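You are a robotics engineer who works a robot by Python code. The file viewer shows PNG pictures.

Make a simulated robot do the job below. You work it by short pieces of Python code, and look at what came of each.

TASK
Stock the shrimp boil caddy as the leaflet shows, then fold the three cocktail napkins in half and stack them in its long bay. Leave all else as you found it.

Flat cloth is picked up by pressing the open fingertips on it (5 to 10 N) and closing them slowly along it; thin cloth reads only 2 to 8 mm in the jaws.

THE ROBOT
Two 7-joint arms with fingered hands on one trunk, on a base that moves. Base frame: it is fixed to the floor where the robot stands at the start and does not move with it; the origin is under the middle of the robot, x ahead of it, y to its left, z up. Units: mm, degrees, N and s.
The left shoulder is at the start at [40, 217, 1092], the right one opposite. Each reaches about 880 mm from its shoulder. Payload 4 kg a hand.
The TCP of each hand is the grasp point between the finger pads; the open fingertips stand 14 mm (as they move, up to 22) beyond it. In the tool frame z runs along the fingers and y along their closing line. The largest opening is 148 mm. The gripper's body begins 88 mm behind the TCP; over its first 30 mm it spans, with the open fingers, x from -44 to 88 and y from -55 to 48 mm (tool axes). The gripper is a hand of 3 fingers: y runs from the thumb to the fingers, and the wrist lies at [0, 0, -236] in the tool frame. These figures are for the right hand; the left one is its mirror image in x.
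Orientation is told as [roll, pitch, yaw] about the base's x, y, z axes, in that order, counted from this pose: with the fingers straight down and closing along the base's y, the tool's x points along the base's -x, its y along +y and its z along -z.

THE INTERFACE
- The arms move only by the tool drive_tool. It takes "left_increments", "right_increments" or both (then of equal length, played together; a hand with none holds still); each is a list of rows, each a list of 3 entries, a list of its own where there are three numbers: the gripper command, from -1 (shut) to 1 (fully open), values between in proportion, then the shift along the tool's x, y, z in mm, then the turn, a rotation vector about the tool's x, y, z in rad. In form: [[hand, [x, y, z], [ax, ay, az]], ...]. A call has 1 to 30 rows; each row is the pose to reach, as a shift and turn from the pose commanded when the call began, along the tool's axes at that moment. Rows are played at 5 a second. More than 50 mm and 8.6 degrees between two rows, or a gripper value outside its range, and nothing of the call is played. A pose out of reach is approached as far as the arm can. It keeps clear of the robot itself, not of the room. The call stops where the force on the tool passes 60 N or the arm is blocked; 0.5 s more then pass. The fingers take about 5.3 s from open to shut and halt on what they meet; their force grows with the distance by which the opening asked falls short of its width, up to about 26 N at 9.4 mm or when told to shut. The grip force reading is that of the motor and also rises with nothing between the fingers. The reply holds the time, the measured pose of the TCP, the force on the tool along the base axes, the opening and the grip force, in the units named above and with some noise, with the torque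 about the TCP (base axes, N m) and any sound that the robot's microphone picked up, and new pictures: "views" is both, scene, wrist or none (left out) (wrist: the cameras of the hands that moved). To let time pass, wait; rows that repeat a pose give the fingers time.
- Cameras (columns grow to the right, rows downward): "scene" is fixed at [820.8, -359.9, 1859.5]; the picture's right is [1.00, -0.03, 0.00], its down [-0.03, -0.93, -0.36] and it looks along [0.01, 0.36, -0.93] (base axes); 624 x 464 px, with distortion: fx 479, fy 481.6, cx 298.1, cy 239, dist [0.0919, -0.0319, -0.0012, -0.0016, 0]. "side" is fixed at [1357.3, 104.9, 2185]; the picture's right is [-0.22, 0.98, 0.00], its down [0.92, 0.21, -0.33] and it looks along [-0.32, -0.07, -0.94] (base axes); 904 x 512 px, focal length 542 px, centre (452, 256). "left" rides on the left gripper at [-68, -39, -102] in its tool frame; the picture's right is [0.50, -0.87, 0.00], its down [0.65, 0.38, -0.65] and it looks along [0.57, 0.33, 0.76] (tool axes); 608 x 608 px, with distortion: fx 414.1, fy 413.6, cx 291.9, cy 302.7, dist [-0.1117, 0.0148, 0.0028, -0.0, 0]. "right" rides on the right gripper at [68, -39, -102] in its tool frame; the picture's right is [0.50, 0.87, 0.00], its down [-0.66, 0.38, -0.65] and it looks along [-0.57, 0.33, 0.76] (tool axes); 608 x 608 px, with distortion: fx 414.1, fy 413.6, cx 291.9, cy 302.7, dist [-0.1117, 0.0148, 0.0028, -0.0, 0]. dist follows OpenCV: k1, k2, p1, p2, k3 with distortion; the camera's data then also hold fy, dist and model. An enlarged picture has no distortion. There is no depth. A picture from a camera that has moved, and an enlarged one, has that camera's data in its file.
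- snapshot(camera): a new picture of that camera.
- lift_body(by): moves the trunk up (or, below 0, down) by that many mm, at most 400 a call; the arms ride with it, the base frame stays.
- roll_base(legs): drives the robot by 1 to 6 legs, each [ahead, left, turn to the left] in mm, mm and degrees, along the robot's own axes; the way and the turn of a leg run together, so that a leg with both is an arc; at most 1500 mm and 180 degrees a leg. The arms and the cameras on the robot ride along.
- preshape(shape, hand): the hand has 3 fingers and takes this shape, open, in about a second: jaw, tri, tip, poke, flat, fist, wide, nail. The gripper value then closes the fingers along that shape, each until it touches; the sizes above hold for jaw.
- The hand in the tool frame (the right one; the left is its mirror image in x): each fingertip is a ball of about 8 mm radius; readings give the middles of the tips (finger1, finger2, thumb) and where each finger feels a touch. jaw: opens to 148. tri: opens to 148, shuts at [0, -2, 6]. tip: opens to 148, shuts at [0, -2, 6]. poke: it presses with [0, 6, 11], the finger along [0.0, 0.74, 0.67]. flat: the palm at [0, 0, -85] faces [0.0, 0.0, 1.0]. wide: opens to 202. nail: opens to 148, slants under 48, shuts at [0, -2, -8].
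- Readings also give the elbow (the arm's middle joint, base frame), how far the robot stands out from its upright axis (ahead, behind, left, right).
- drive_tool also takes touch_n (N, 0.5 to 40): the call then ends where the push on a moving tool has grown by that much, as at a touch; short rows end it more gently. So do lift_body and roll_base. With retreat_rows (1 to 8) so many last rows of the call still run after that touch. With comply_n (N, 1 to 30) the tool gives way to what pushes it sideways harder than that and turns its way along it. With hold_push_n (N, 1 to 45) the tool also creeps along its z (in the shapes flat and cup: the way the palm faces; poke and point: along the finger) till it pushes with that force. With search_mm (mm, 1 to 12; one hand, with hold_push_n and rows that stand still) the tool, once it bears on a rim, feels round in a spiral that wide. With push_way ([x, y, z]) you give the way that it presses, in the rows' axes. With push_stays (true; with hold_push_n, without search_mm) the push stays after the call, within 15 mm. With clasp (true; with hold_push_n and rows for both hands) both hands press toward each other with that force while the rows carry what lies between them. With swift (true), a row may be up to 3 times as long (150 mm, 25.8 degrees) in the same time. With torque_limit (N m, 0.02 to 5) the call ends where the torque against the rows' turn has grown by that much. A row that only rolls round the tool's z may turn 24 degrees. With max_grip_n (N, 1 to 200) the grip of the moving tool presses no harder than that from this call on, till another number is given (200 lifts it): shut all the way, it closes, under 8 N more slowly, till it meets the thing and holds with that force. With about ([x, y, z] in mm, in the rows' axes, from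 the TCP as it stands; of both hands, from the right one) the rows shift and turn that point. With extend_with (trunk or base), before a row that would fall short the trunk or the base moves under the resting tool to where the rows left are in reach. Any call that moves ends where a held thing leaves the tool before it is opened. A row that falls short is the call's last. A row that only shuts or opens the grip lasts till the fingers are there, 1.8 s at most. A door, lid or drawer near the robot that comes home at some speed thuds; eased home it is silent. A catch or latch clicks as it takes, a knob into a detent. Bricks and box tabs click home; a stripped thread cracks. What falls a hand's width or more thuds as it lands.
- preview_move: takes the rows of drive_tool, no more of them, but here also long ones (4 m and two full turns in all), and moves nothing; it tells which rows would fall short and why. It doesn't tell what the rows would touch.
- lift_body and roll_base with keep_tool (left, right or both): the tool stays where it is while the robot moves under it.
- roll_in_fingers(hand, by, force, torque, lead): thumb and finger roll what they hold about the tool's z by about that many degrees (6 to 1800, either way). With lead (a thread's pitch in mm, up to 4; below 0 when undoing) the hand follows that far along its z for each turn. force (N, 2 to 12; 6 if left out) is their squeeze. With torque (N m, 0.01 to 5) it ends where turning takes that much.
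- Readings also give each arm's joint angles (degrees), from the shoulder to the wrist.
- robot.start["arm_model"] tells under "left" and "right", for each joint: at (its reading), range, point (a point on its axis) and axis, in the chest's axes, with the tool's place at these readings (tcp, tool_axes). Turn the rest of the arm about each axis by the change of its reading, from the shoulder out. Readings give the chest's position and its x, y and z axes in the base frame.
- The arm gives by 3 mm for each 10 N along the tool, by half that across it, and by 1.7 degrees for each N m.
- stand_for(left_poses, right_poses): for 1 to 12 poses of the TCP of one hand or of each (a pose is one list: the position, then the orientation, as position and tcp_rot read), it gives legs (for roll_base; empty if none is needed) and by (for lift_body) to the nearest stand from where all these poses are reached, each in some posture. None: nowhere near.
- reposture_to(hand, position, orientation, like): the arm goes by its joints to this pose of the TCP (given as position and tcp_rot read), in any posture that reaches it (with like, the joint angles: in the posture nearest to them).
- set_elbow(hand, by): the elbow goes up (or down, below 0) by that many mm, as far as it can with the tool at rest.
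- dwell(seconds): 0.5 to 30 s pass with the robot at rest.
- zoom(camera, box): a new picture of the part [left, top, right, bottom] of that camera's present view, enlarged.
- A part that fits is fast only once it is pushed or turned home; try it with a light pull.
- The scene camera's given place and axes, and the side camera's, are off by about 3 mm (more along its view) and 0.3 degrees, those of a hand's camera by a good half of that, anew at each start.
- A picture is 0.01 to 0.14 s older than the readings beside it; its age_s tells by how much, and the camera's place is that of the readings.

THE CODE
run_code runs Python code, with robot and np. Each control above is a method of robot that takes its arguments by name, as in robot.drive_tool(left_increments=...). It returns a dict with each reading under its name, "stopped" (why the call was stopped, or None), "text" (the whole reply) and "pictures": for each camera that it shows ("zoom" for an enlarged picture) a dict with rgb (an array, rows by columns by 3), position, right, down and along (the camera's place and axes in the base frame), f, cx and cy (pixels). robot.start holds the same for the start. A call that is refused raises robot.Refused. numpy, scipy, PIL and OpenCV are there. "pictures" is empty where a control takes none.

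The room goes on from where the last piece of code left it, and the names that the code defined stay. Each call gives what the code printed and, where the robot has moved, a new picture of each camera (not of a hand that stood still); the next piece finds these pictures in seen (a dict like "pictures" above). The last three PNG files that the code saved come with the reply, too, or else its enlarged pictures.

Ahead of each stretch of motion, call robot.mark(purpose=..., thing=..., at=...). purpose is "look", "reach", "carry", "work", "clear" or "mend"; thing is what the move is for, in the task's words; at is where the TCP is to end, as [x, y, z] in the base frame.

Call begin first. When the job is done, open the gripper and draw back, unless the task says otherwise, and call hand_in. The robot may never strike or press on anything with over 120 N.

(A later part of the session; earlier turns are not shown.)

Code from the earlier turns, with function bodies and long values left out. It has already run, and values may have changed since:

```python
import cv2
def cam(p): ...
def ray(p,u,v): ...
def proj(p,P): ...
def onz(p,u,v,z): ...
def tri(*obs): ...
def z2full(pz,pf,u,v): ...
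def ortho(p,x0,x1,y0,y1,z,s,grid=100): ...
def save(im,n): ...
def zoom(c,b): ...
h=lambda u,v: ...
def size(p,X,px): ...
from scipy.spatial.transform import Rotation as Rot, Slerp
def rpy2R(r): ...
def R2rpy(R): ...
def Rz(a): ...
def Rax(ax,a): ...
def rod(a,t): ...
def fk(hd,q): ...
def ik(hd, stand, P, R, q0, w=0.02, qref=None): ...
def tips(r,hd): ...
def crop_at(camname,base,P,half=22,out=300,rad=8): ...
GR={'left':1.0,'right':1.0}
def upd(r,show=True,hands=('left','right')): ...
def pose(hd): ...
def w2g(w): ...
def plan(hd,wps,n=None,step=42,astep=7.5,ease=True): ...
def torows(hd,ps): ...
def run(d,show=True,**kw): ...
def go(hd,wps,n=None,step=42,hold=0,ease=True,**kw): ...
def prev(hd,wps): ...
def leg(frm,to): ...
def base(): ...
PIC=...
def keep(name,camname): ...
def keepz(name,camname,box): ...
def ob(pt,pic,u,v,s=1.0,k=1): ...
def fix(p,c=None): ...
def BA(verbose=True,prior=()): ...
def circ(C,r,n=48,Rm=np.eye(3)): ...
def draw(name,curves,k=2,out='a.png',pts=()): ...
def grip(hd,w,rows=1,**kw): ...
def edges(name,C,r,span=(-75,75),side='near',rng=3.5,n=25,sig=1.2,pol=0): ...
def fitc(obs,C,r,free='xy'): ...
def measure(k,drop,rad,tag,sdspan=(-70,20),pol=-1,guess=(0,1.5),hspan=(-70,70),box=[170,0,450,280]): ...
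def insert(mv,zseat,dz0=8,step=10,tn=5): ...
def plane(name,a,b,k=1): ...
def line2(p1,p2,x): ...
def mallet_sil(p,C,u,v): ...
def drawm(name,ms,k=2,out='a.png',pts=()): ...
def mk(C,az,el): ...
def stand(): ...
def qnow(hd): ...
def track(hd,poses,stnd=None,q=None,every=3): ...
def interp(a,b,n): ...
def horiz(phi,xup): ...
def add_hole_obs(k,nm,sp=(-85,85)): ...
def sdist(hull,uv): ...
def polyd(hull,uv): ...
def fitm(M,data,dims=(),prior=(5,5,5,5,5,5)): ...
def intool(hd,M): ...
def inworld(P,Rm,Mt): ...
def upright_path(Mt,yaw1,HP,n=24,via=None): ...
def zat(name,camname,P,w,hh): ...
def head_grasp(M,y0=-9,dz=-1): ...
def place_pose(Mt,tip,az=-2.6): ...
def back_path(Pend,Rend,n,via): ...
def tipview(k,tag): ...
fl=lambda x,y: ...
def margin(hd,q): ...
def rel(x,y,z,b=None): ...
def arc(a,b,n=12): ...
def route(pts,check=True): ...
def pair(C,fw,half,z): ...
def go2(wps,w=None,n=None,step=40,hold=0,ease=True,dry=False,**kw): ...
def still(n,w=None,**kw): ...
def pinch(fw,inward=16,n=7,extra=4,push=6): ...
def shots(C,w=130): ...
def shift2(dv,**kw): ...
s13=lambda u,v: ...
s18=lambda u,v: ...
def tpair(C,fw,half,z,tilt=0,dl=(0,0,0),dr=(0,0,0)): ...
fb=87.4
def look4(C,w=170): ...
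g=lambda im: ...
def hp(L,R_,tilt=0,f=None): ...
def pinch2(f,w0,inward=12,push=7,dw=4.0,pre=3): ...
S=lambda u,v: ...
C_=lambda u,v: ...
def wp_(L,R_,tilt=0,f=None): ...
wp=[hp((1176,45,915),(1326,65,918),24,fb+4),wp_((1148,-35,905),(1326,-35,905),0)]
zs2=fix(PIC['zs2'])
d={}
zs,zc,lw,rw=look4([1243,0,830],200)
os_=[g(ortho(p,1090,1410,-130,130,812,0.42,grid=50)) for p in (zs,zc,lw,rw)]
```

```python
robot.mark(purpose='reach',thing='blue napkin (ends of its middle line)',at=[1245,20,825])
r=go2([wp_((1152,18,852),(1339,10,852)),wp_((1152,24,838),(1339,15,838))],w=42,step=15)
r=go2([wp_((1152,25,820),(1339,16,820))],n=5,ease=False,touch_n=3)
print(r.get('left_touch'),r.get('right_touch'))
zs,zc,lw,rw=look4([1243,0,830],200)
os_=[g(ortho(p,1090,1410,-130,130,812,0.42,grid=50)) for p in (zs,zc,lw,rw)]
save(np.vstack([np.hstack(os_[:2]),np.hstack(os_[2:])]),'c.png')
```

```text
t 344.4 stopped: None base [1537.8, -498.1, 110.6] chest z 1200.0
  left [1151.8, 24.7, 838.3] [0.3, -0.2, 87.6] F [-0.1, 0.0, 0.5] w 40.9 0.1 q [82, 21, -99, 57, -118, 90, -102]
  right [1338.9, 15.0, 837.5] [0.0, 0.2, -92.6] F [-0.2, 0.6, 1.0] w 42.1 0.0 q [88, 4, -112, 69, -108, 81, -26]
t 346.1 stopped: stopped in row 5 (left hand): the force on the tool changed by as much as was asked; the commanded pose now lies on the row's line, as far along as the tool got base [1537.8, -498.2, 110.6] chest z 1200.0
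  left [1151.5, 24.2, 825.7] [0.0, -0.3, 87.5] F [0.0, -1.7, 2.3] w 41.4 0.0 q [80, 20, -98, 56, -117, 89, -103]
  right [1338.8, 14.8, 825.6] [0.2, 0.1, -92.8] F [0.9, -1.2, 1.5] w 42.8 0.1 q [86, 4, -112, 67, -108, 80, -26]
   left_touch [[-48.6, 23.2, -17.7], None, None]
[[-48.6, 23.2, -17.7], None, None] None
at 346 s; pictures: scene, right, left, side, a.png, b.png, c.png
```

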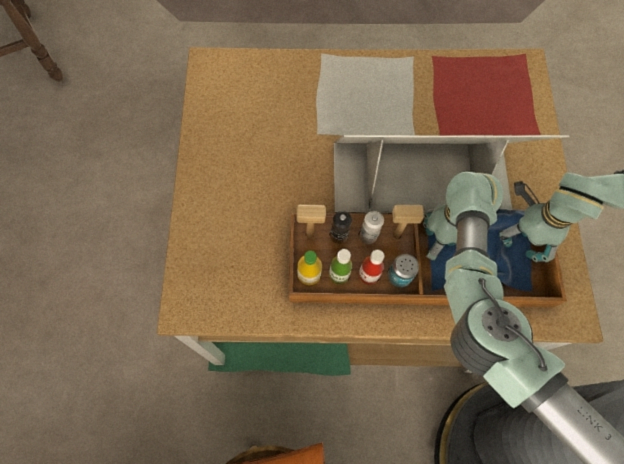

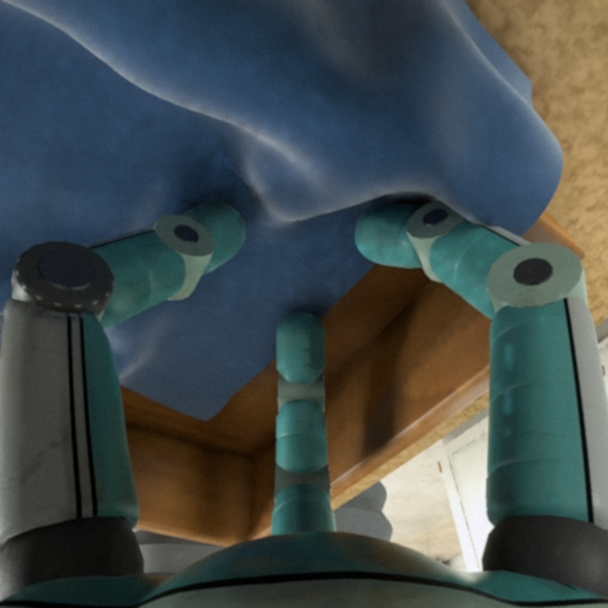

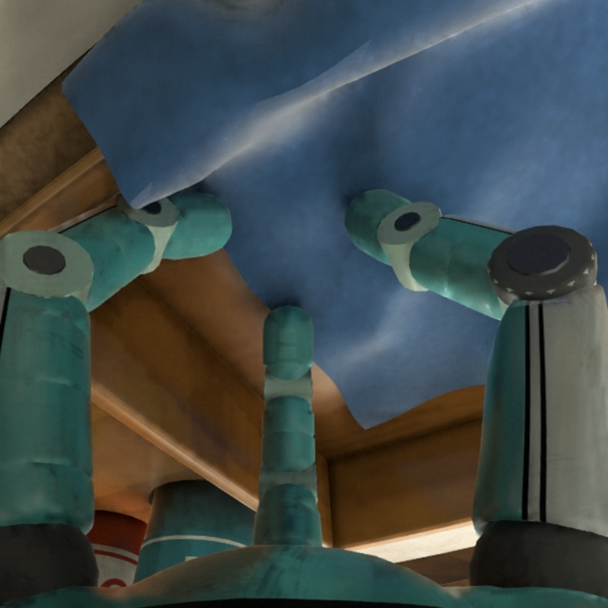

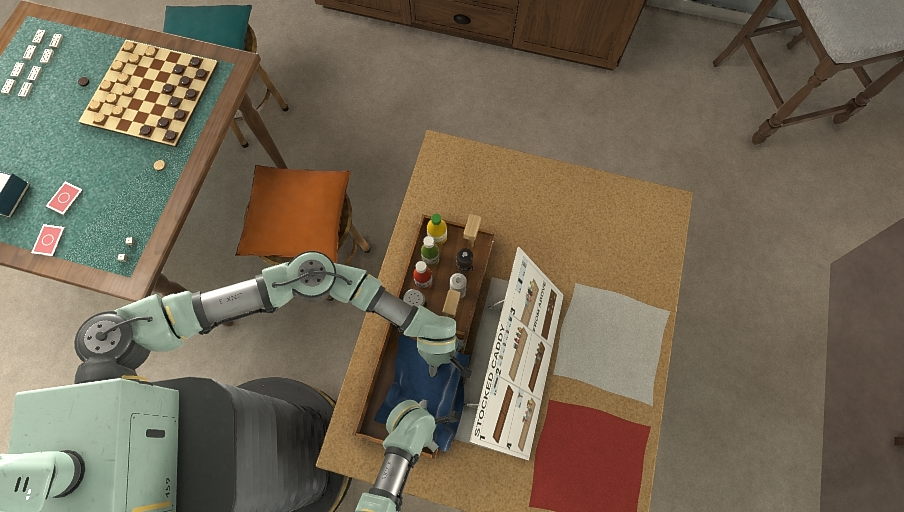

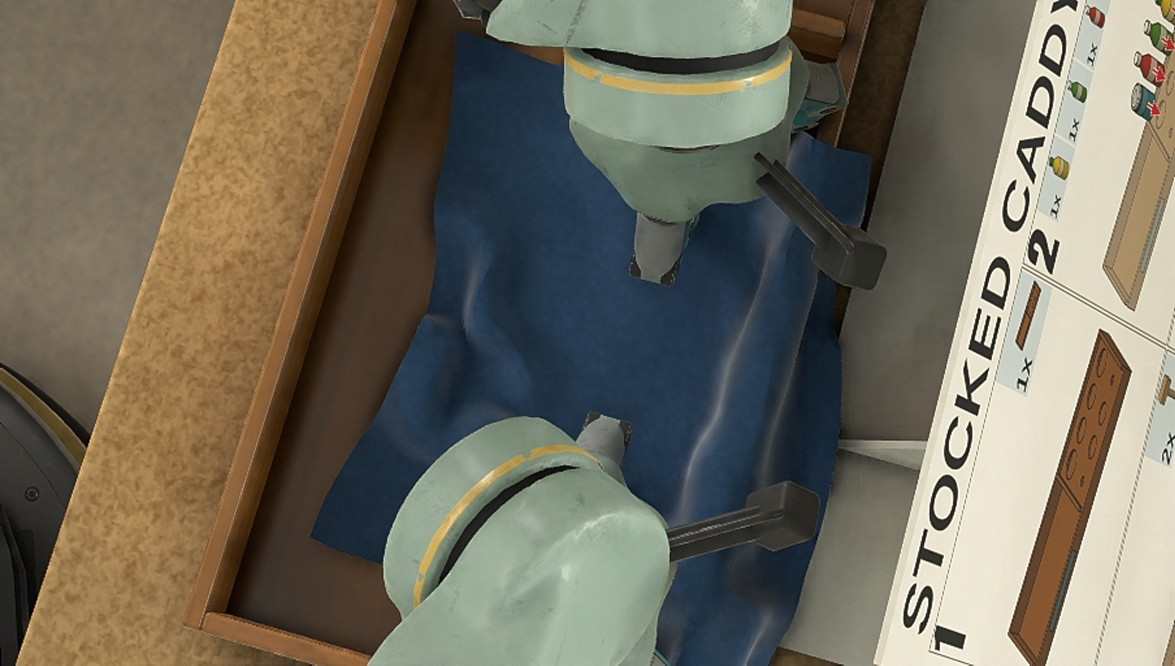

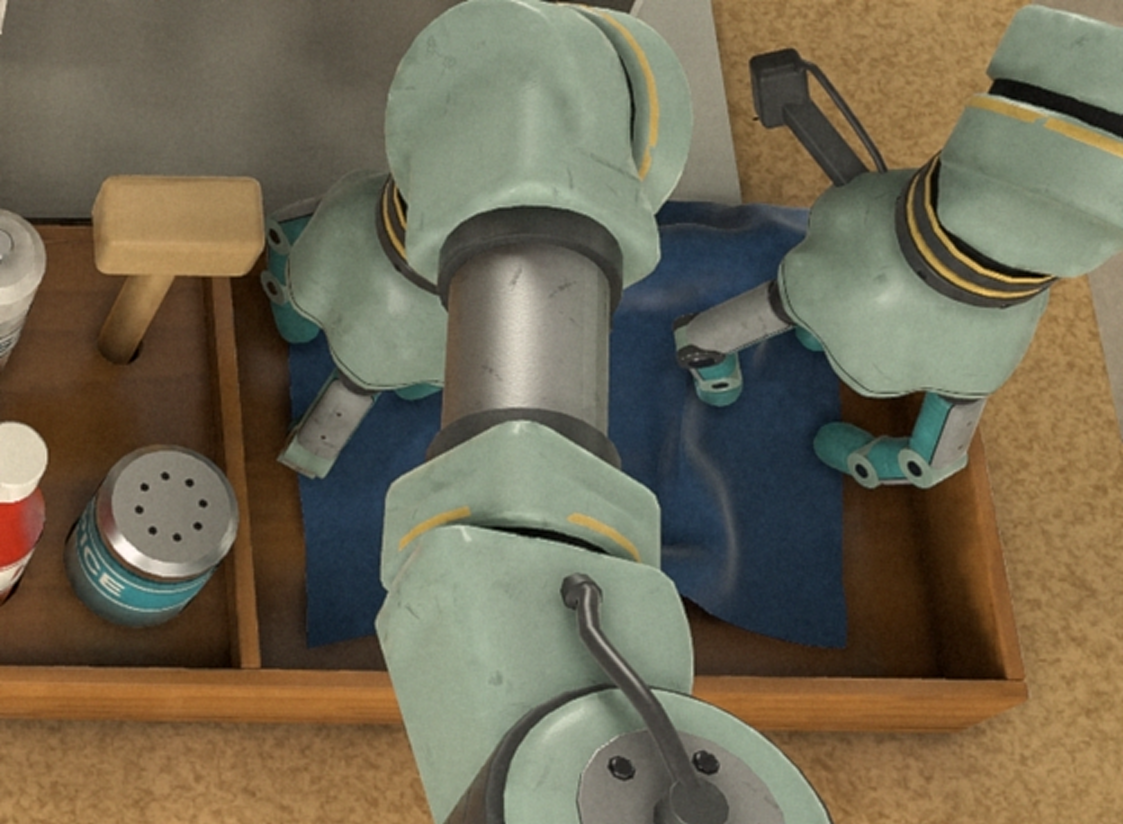

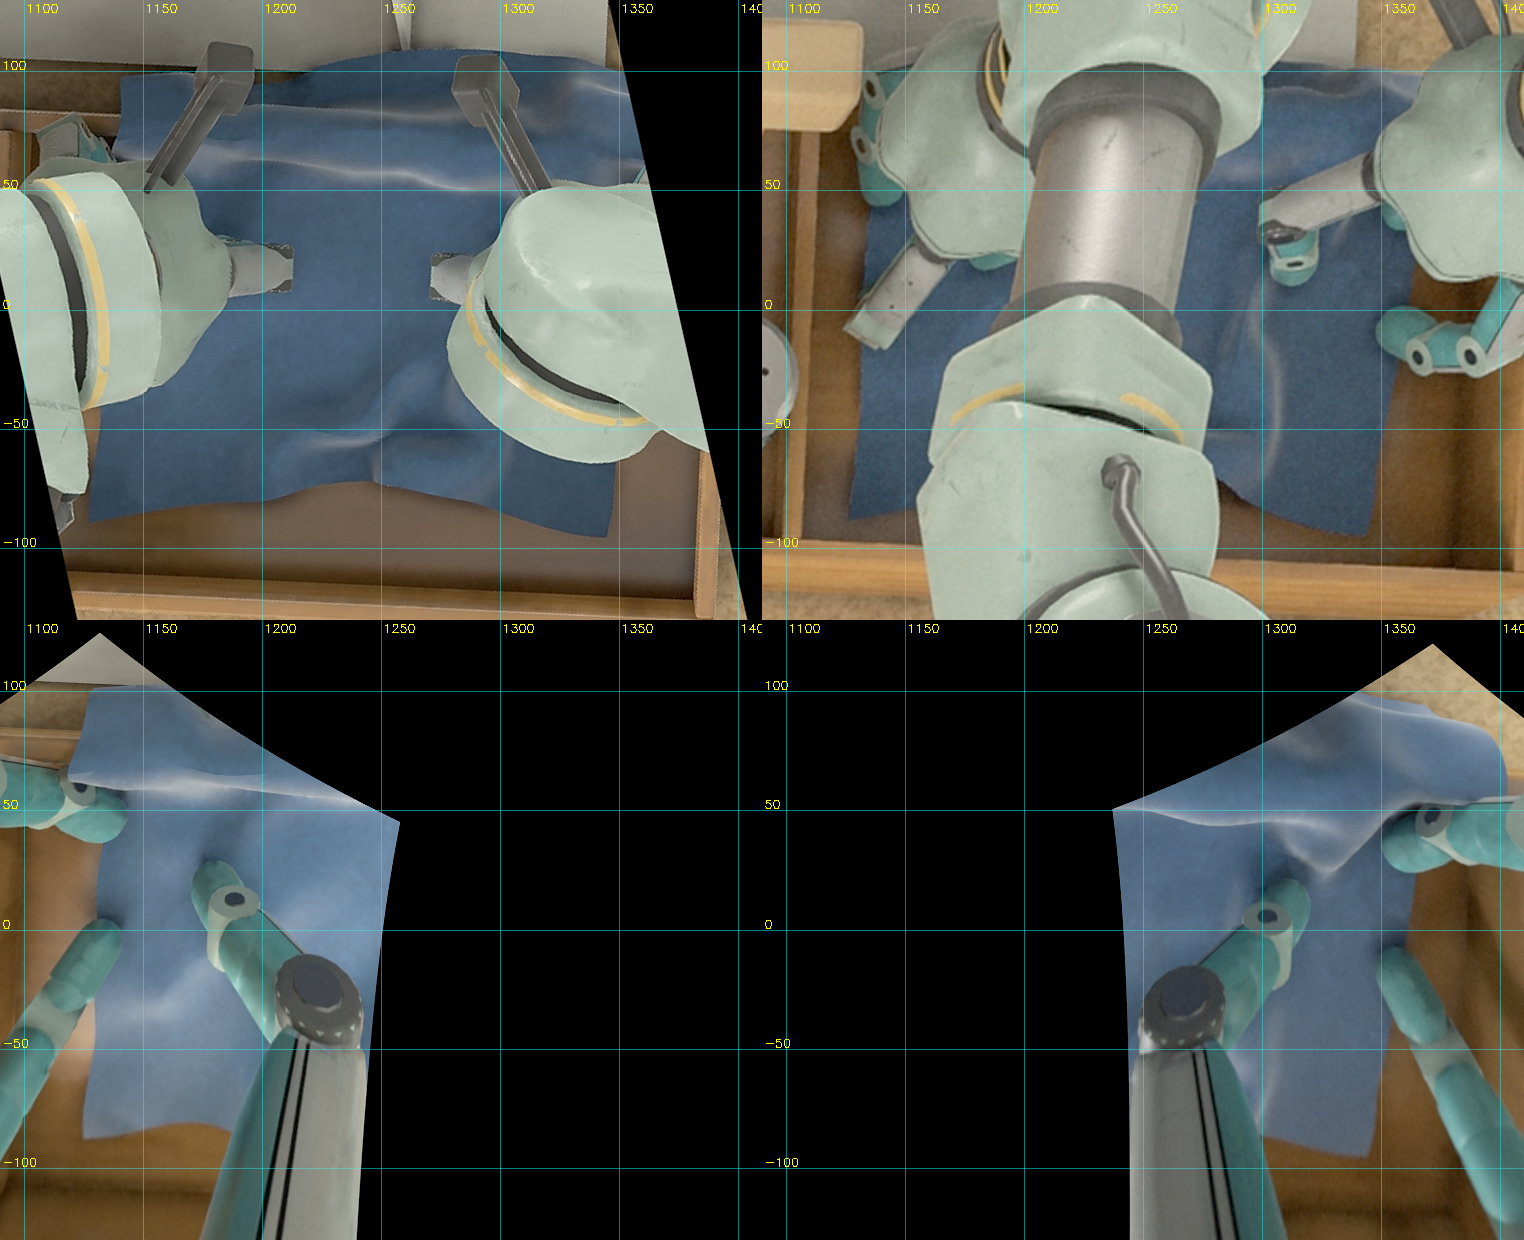

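```python
def pinchw(w0,dvL,dvR,pre_dv=(0,0,0),push=7,dw=4.0,pre=3):
    d={}; ws=[w0]*pre+list(np.arange(w0-dw,13,-dw))+[0]*4
    for hd,dv in (('left',dvL),('right',dvR)):
        P,Rm=pose(hd); d[hd]=[(P+np.array(pre_dv)+np.array(dv,float)*min(1,(w0-w)/(w0-6.)),Rm,w2g(w)) for w in ws]
    r=run(d,hold_push_n=push); print('  tips',r['left_fingertips'],r['right_fingertips']); return r
robot.mark(purpose='work',thing='blue napkin (pinch its middle line)',at=[1245,28,860])
r=pinchw(42,(2,14,0),(-1,14,0),pre_dv=(0,-1.5,0))
r=shift2([(0,-3,14),(0,-8,40)],step=12,hold=1)
zs,zc,lw,rw=look4([1243,0,830],200)
```

```text
t 349.1 stopped: None base [1537.7, -498.2, 110.6] chest z 1200.1
  left [1153.1, 34.2, 822.7] [-0.2, -0.1, 87.8] F [-1.0, -9.8, 7.5] w 16.6 26.3 q [80, 17, -98, 49, -116, 89, -106]
  right [1336.0, 25.8, 821.4] [-0.1, 0.0, -92.5] F [-0.7, -4.5, 6.5] w 14.0 26.3 q [85, 2, -112, 62, -107, 80, -30]
   left_touch [[-39.1, 18.8, -20.8], None, None]
  tips [[-6.8, 4.8, 2.3], [5.6, 4.0, 1.2], [0.4, -8.5, 2.2]] [[5.1, 2.6, 1.0], [-5.8, 2.4, 1.3], [0.0, -5.7, 2.6]]
t 350.5 stopped: stopped in row 4 (right hand): the held thing left the tool; the commanded pose is now the measured one base [1537.8, -498.1, 110.6] chest z 1200.0
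  left [1154.1, 31.1, 853.8] [-0.2, 0.2, 87.4] F [0.0, -0.1, -0.7] w 13.8 11.3 q [83, 20, -99, 56, -116, 92, -104]
  right [1337.5, 21.7, 851.2] [0.0, -0.1, -92.5] F [0.0, 1.3, -0.3] w 0.0 0.1 q [89, 4, -112, 68, -106, 82, -28]
at 350 s; pictures: scene, right, left, side, a.png, b.png
```

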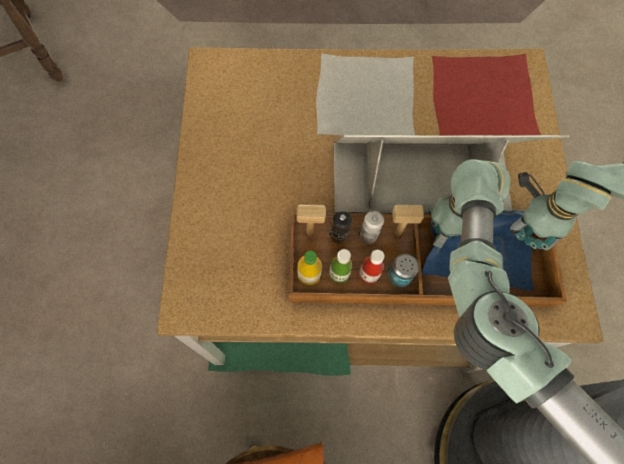

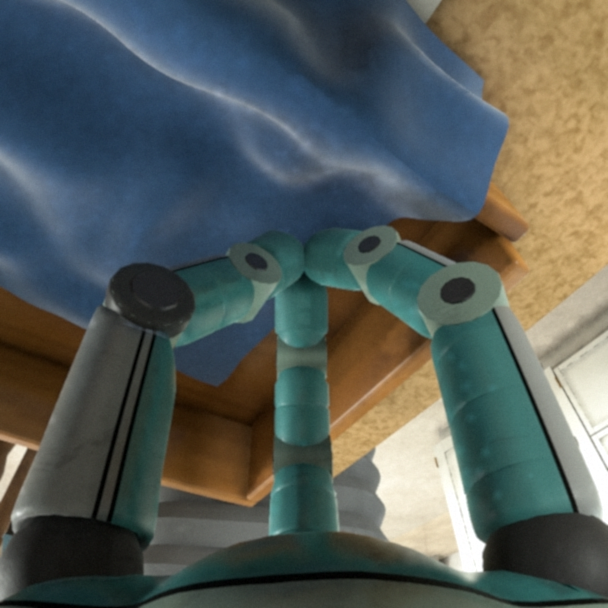

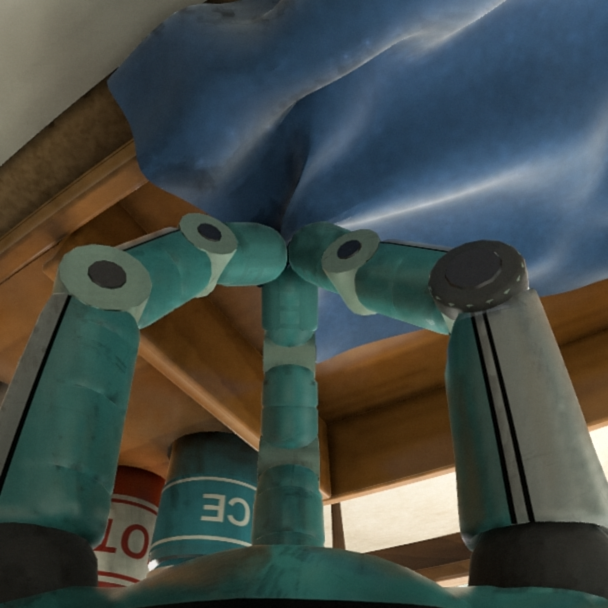

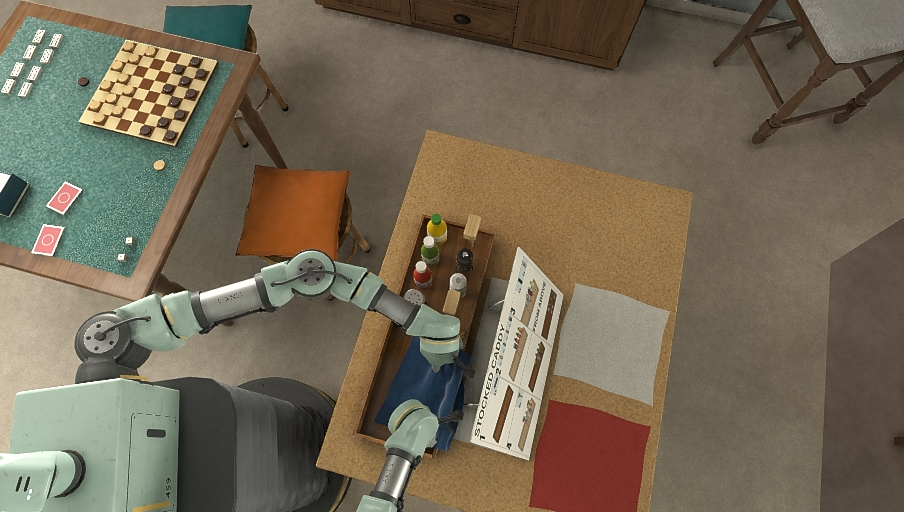

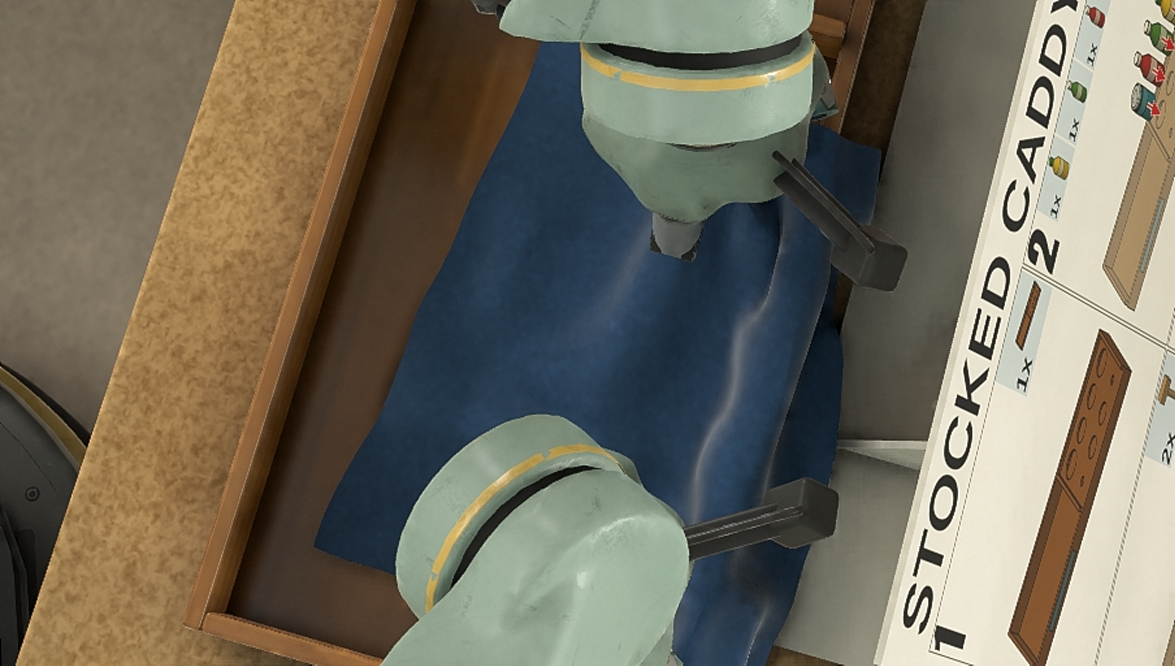

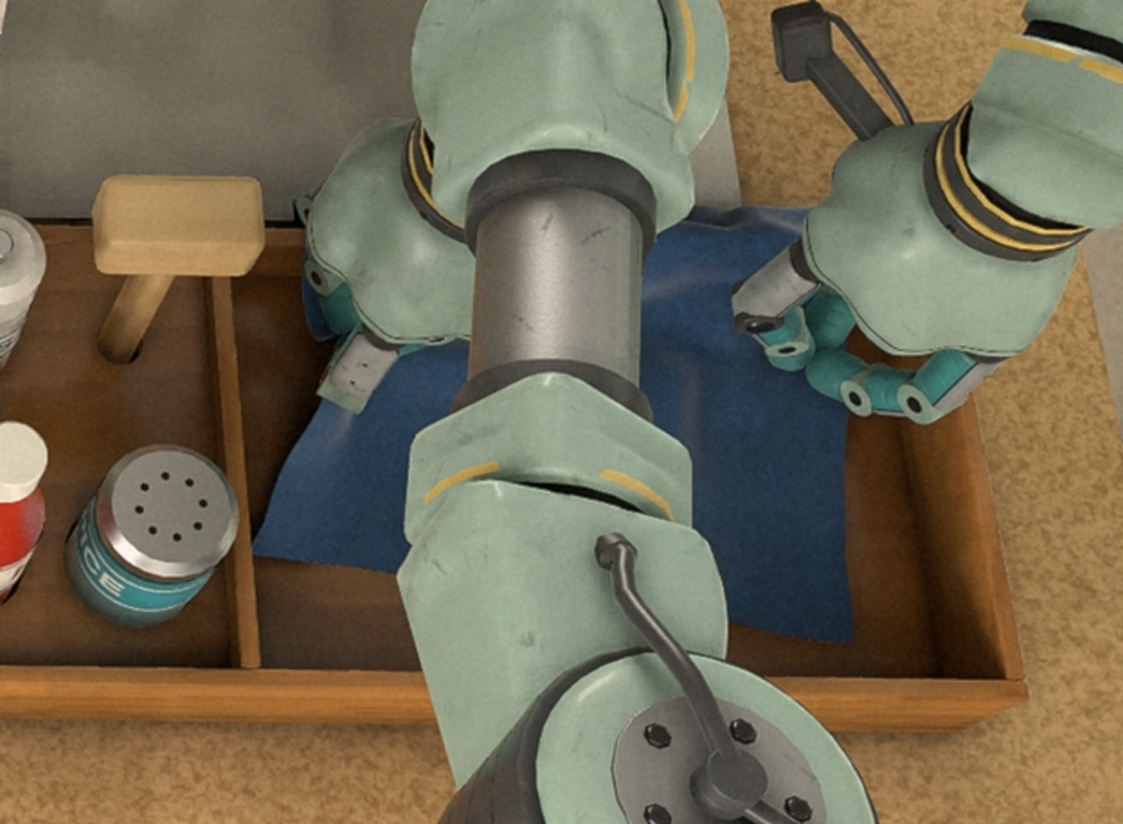

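```python
robot.mark(purpose='mend',thing='blue napkin (slide its right side clear of the wall)',at=[1336,-38,823])
PL,RL=pose('left'); PR,RR=pose('right')
r=run({'left':[(PL+[0,0,-3*i],RL,-1.0) for i in (1,2,3,3)],'right':plan('right',[((1334,18,834),None,26)],n=4)})
r=go('right',[((1334,18,820),None,None)],n=4,ease=False,touch_n=3)
PR,RR=pose('right'); PL,RL=pose('left')
ts=[0,0,0]+list(np.linspace(0,1,15)[1:])
r=run({'right':[(PR+np.array([2,-56,0])*t,RR,GR['right']) for t in ts]},hold_push_n=7)
r=run({'left':plan('left',[((1152,2,845),None,None)],n=6),'right':plan('right',[((1336,-36,846),None,26),((1338,-10,862),None,58)],n=6)})
zs,zc,lw,rw=look4([1243,0,830],200)
os_=[g(ortho(p,1090,1410,-130,130,812,0.42,grid=50)) for p in (zs,zc,lw,rw)]
save(np.vstack([np.hstack(os_[:2]),np.hstack(os_[2:])]),'c.png')
print(r['left_fingertips'])
```

```text
t 351.7 stopped: None base [1537.8, -498.1, 110.6] chest z 1200.0
  left [1153.9, 30.6, 845.4] [-0.1, 0.3, 87.4] F [-0.2, -0.5, 0.4] w 10.1 11.9 q [83, 19, -99, 55, -116, 91, -104]
  right [1333.8, 17.4, 834.8] [0.0, -0.1, -92.6] F [0.4, 1.3, -0.1] w 25.8 0.0 q [87, 3, -112, 66, -107, 81, -27]
t 353.2 stopped: stopped in row 4 (right hand): the force on the tool changed by as much as was asked; the commanded pose now lies on the row's line, as far along as the tool got base [1537.8, -498.1, 110.6] chest z 1200.0
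  right [1333.9, 18.0, 826.0] [0.1, -0.2, -92.5] F [0.5, 0.2, 1.1] w 26.2 0.1 q [86, 3, -112, 66, -107, 81, -27]
t 357.2 stopped: None base [1537.8, -498.1, 110.6] chest z 1200.0
  right [1336.2, -33.7, 825.6] [-0.1, 0.4, -92.7] F [0.5, 6.5, 8.1] w 26.0 0.0 q [87, 4, -112, 79, -112, 79, -14]
t 359.1 stopped: None base [1537.8, -498.1, 110.6] chest z 1200.0
  left [1151.4, 1.6, 844.9] [-0.1, 0.2, 87.4] F [-0.3, 0.3, 0.2] w 10.1 11.6 q [83, 25, -100, 66, -118, 90, -98]
  right [1337.8, -14.2, 858.3] [0.0, -0.2, -92.6] F [-0.2, 0.5, 0.1] w 57.5 0.1 q [90, 5, -111, 77, -108, 82, -19]
[[-8.6, 4.9, 4.1], [5.9, 2.0, 2.8], [0.5, -10.0, 3.5]]
at 359 s; pictures: scene, right, left, side, a.png, b.png, c.png
```

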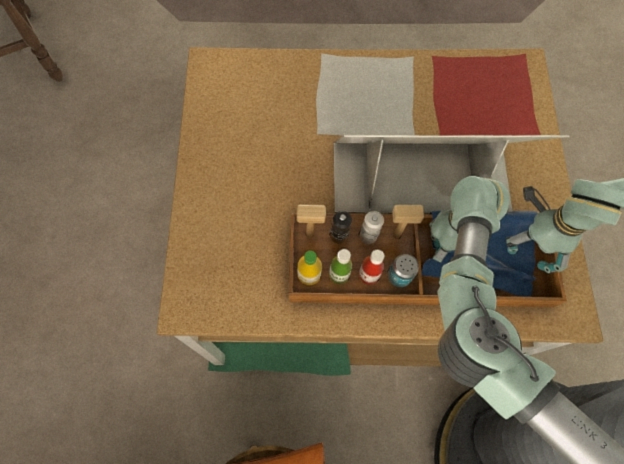

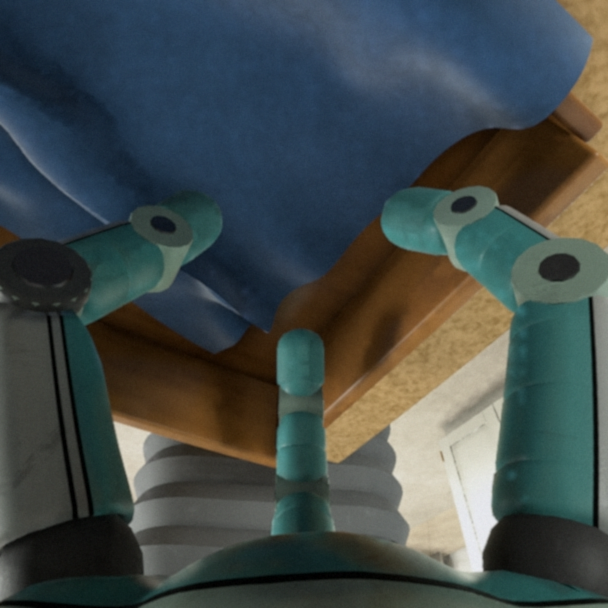

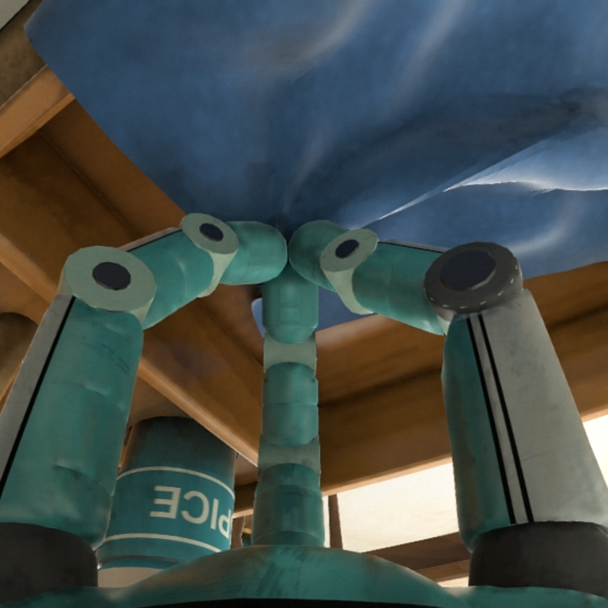

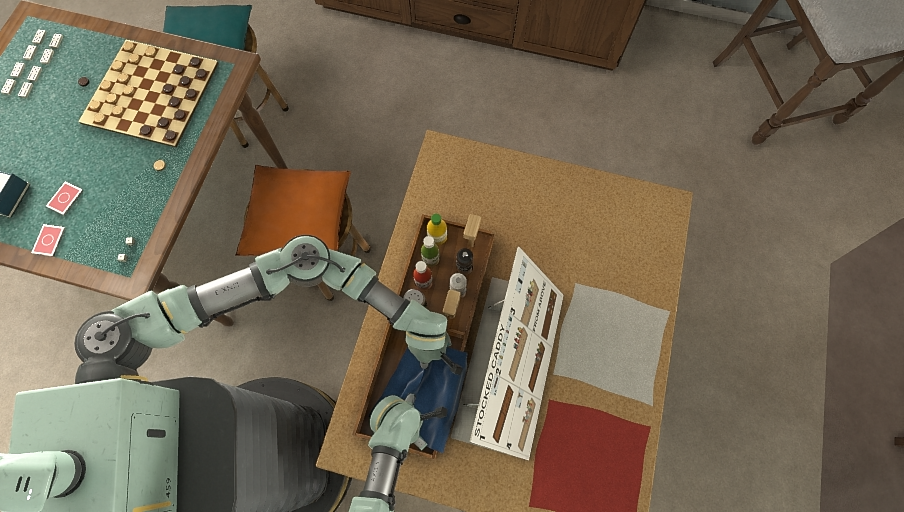

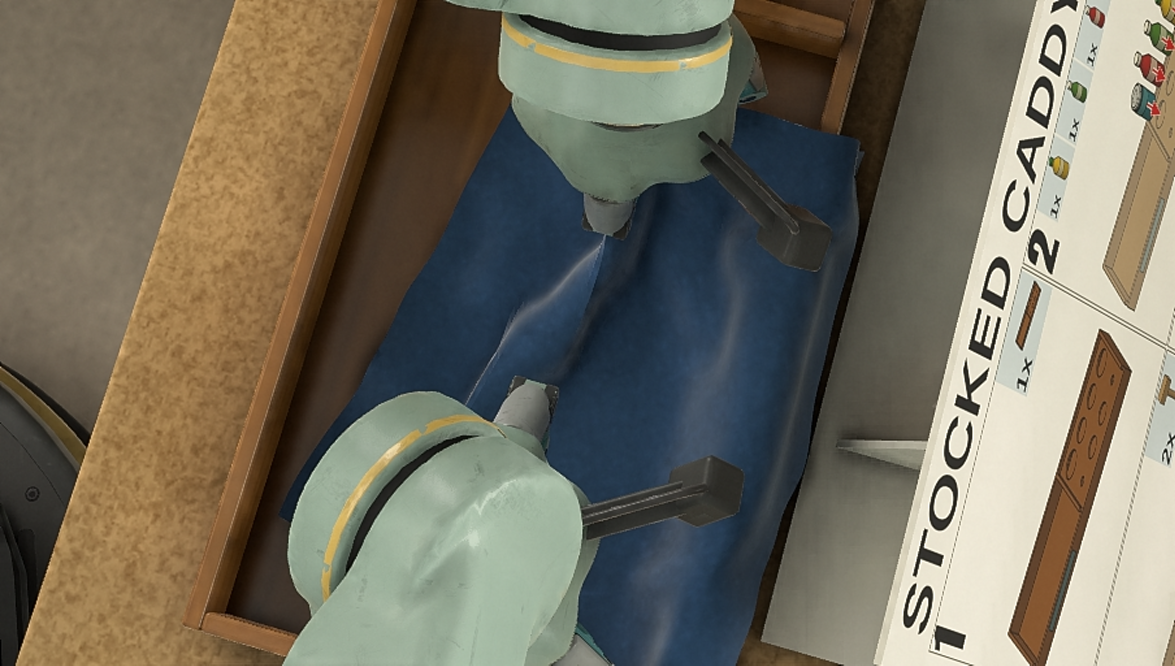

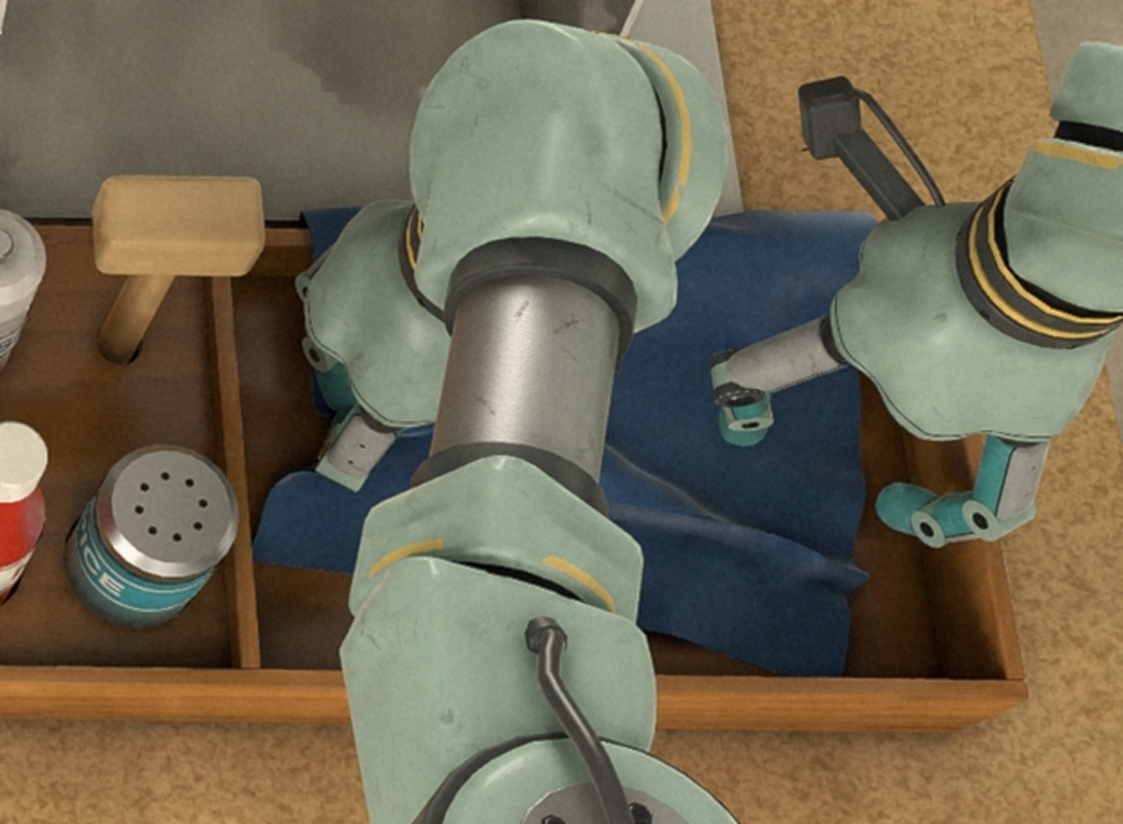

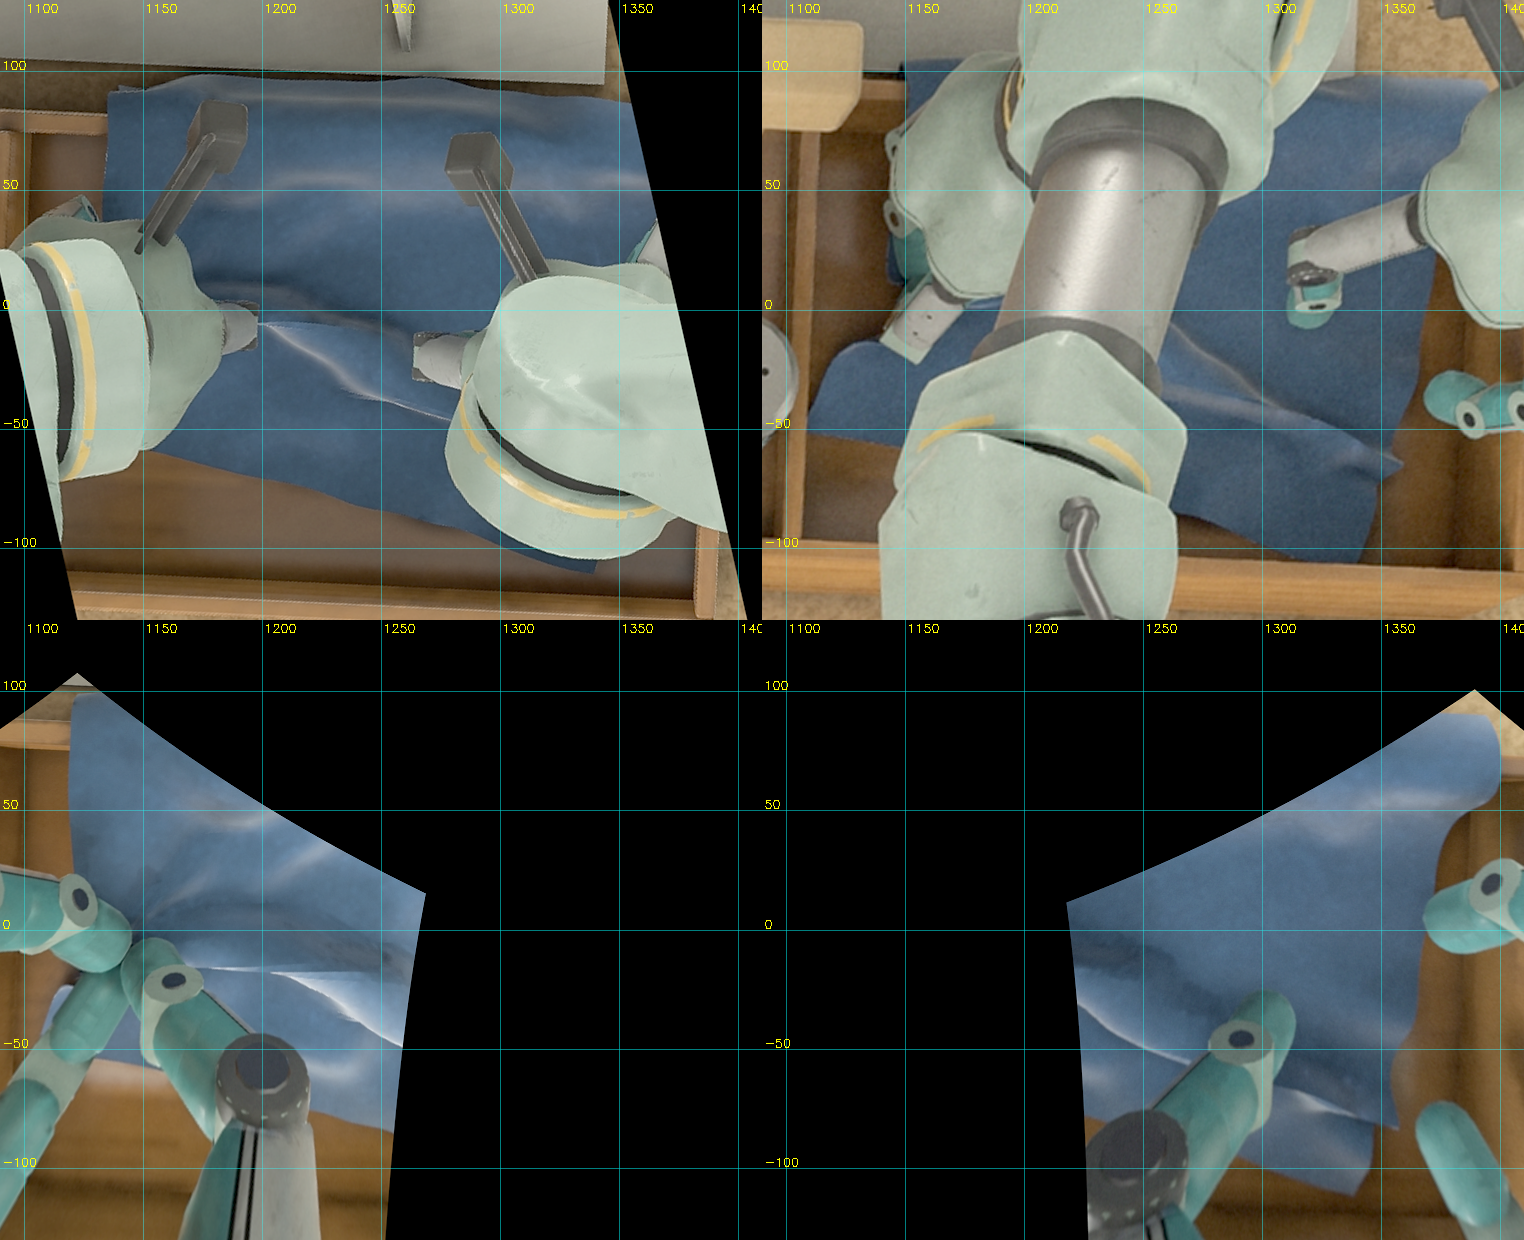

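```python
zat('zs2','side',[1355,20,830],130,74); zat('zc2','scene',[1355,-20,830],130,98); keepz('z1','right',[170,230,400,400])
save(cv2.resize(g(PIC['zs2']['rgb']),None,fx=1.3,fy=1.3),'a.png'); save(cv2.resize(g(PIC['zc2']['rgb']),None,fx=1.8,fy=1.8),'b.png'); save(g(PIC['z1']['rgb']),'c.png')
S=lambda u,v:(zs,u/1.3,v/1.3); C_=lambda u,v:(zc,u/1.8,v/1.8)
print('crest',tri(C_(868,576),(rw,268,333)),'corner',onz(rw,216,353,811).round(1))
for uv in [(238,343),(250,325),(277,310),(295,290),(325,277),(350,247),(380,215),(430,168),(455,142),(490,128),(535,125),(560,105),(590,50)]: print(uv,onz(rw,*uv,811).round(),onz(rw,*uv,845).round())
```

```text
crest (array([1351.4,  -69.7,  827. ]), [0.2, 0.2]) corner [1339.3 -111.6  811. ]
(238, 343) [1347.  -99.  811.] [1336.  -64.  845.]
(250, 325) [1347.  -84.  811.] [1336.  -52.  845.]
(277, 310) [1355.  -68.  811.] [1342.  -40.  845.]
(295, 290) [1357.  -53.  811.] [1344.  -28.  845.]
(325, 277) [1366.  -40.  811.] [1351.  -18.  845.]
(350, 247) [1367.  -21.  811.] [1352.   -3.  845.]
(380, 215) [1369.   -1.  811.] [1354.   11.  845.]
(430, 168) [1375.   25.  811.] [1358.   32.  845.]
(455, 142) [1377.   37.  811.] [1359.   42.  845.]
(490, 128) [1385.   48.  811.] [1365.   50.  845.]
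(535, 125) [1399.   58.  811.] [1376.   57.  845.]
(560, 105) [1402.   68.  811.] [1378.   65.  845.]
(590, 50) [1397.   87.  811.] [1375.   80.  845.]
at 359 s; pictures: a.png, b.png, c.png
```

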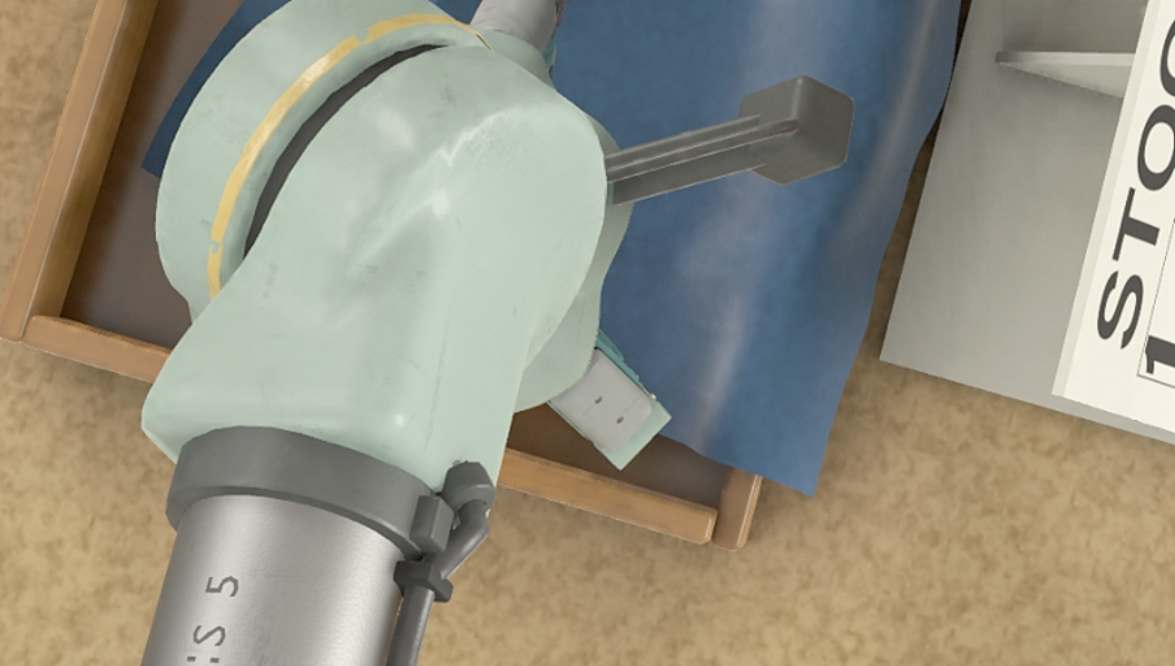

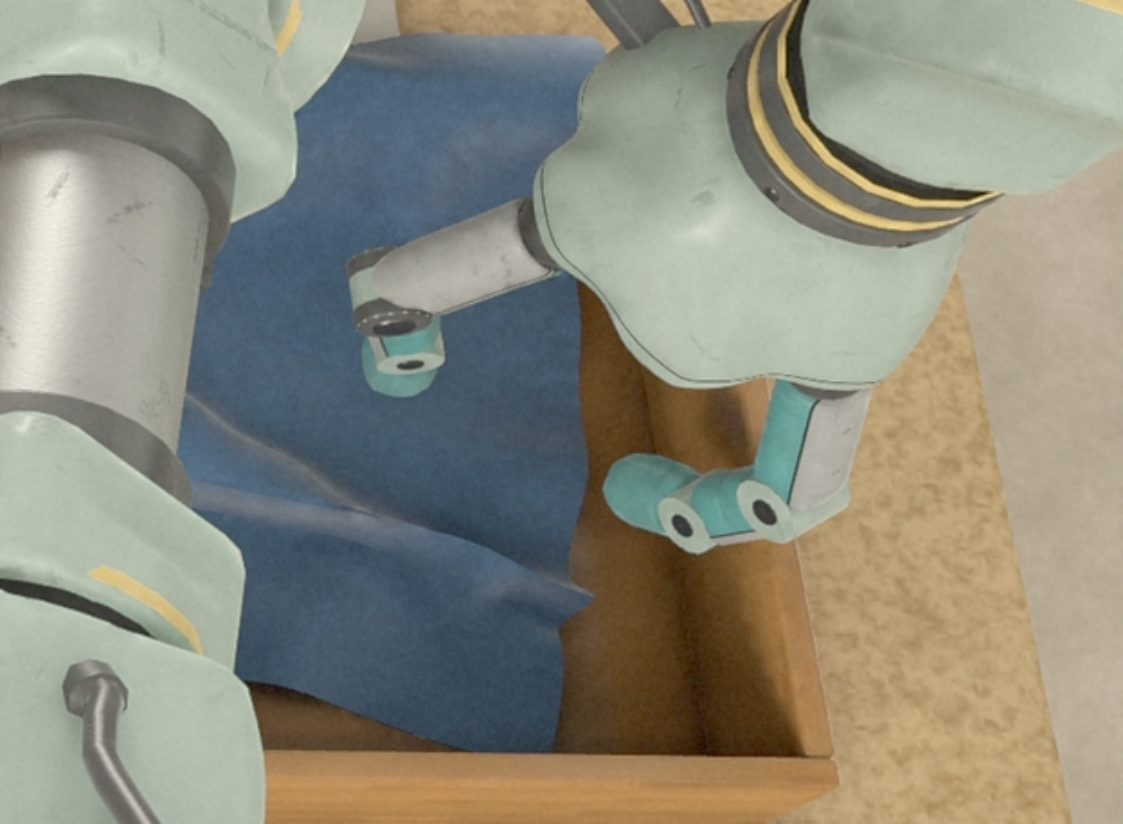

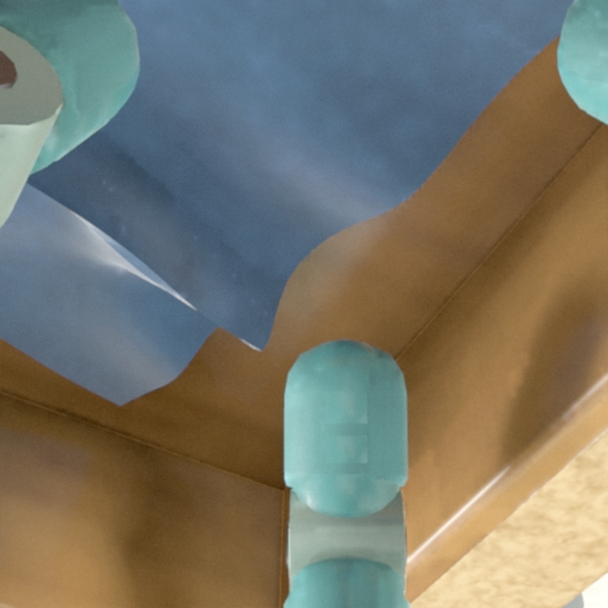

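```python
robot.mark(purpose='mend',thing='blue napkin (pinch the right end of its middle line)',at=[1332,-19,822])
Rr=rpy2R([0,0,fb+180-6])
r=go('right',[((1336,-19,836),Rr,56)],n=2)
r=go('right',[((1336,-19,820),None,None)],n=4,ease=False,touch_n=3)
w0=56; ws=[w0]*3+list(np.arange(w0-3.5,12,-3.5))+[0]*4
PR,RR=pose('right')
r=go('left',[(pose('left')[0]+[10,-4,0],None,None)],n=2)
r=run({'right':[(PR+np.array([-6,0,0])*(w0-w)/w0,RR,w2g(w)) for w in ws]},hold_push_n=8.5); print(r['right_fingertips'])
r=go('right',[(pose('right')[0]+[0,0,28],None,None)],n=4,hold=1); print(r['right_fingertips'])
zs,zc,lw,rw=look4([1243,0,830],200)
```

```text
t 360.0 stopped: None base [1537.8, -498.1, 110.6] chest z 1200.0
  right [1335.7, -18.2, 835.6] [0.1, 0.3, -98.4] F [0.7, 0.9, 0.8] w 55.2 0.0 q [88, 4, -112, 76, -110, 81, -12]
t 361.5 stopped: stopped in row 4 (right hand): the force on the tool changed by as much as was asked; the commanded pose now lies on the row's line, as far along as the tool got base [1537.8, -498.1, 110.6] chest z 1200.0
  right [1336.1, -19.2, 826.0] [0.2, 0.2, -98.4] F [1.0, 0.3, 2.0] w 55.4 0.1 q [87, 4, -112, 75, -110, 80, -12]
t 362.5 stopped: None base [1537.8, -498.1, 110.6] chest z 1200.0
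  left [1161.4, -2.4, 844.6] [-0.1, 0.2, 87.4] F [-0.5, -0.3, 0.2] w 10.1 11.2 q [83, 25, -100, 69, -118, 90, -96]
t 369.9 stopped: None base [1537.8, -498.1, 110.6] chest z 1200.0
  right [1329.5, -19.9, 822.0] [0.1, 0.2, -98.8] F [0.9, -0.8, 8.7] w 15.0 26.2 q [86, 3, -112, 73, -110, 80, -12]
[[6.8, 2.0, 1.7], [-7.9, 4.5, 1.6], [0.3, -8.7, 1.8]]
t 371.2 stopped: None base [1537.8, -498.1, 110.6] chest z 1200.0
  right [1330.5, -19.2, 845.7] [0.2, 0.2, -98.8] F [0.4, 0.8, 0.1] w 15.0 25.7 q [89, 3, -112, 76, -109, 82, -12]
[[7.6, 1.1, 1.9], [-7.9, 4.5, 1.6], [0.3, -8.7, 1.8]]
at 373 s; pictures: scene, right, left, side, a.png, b.png
```

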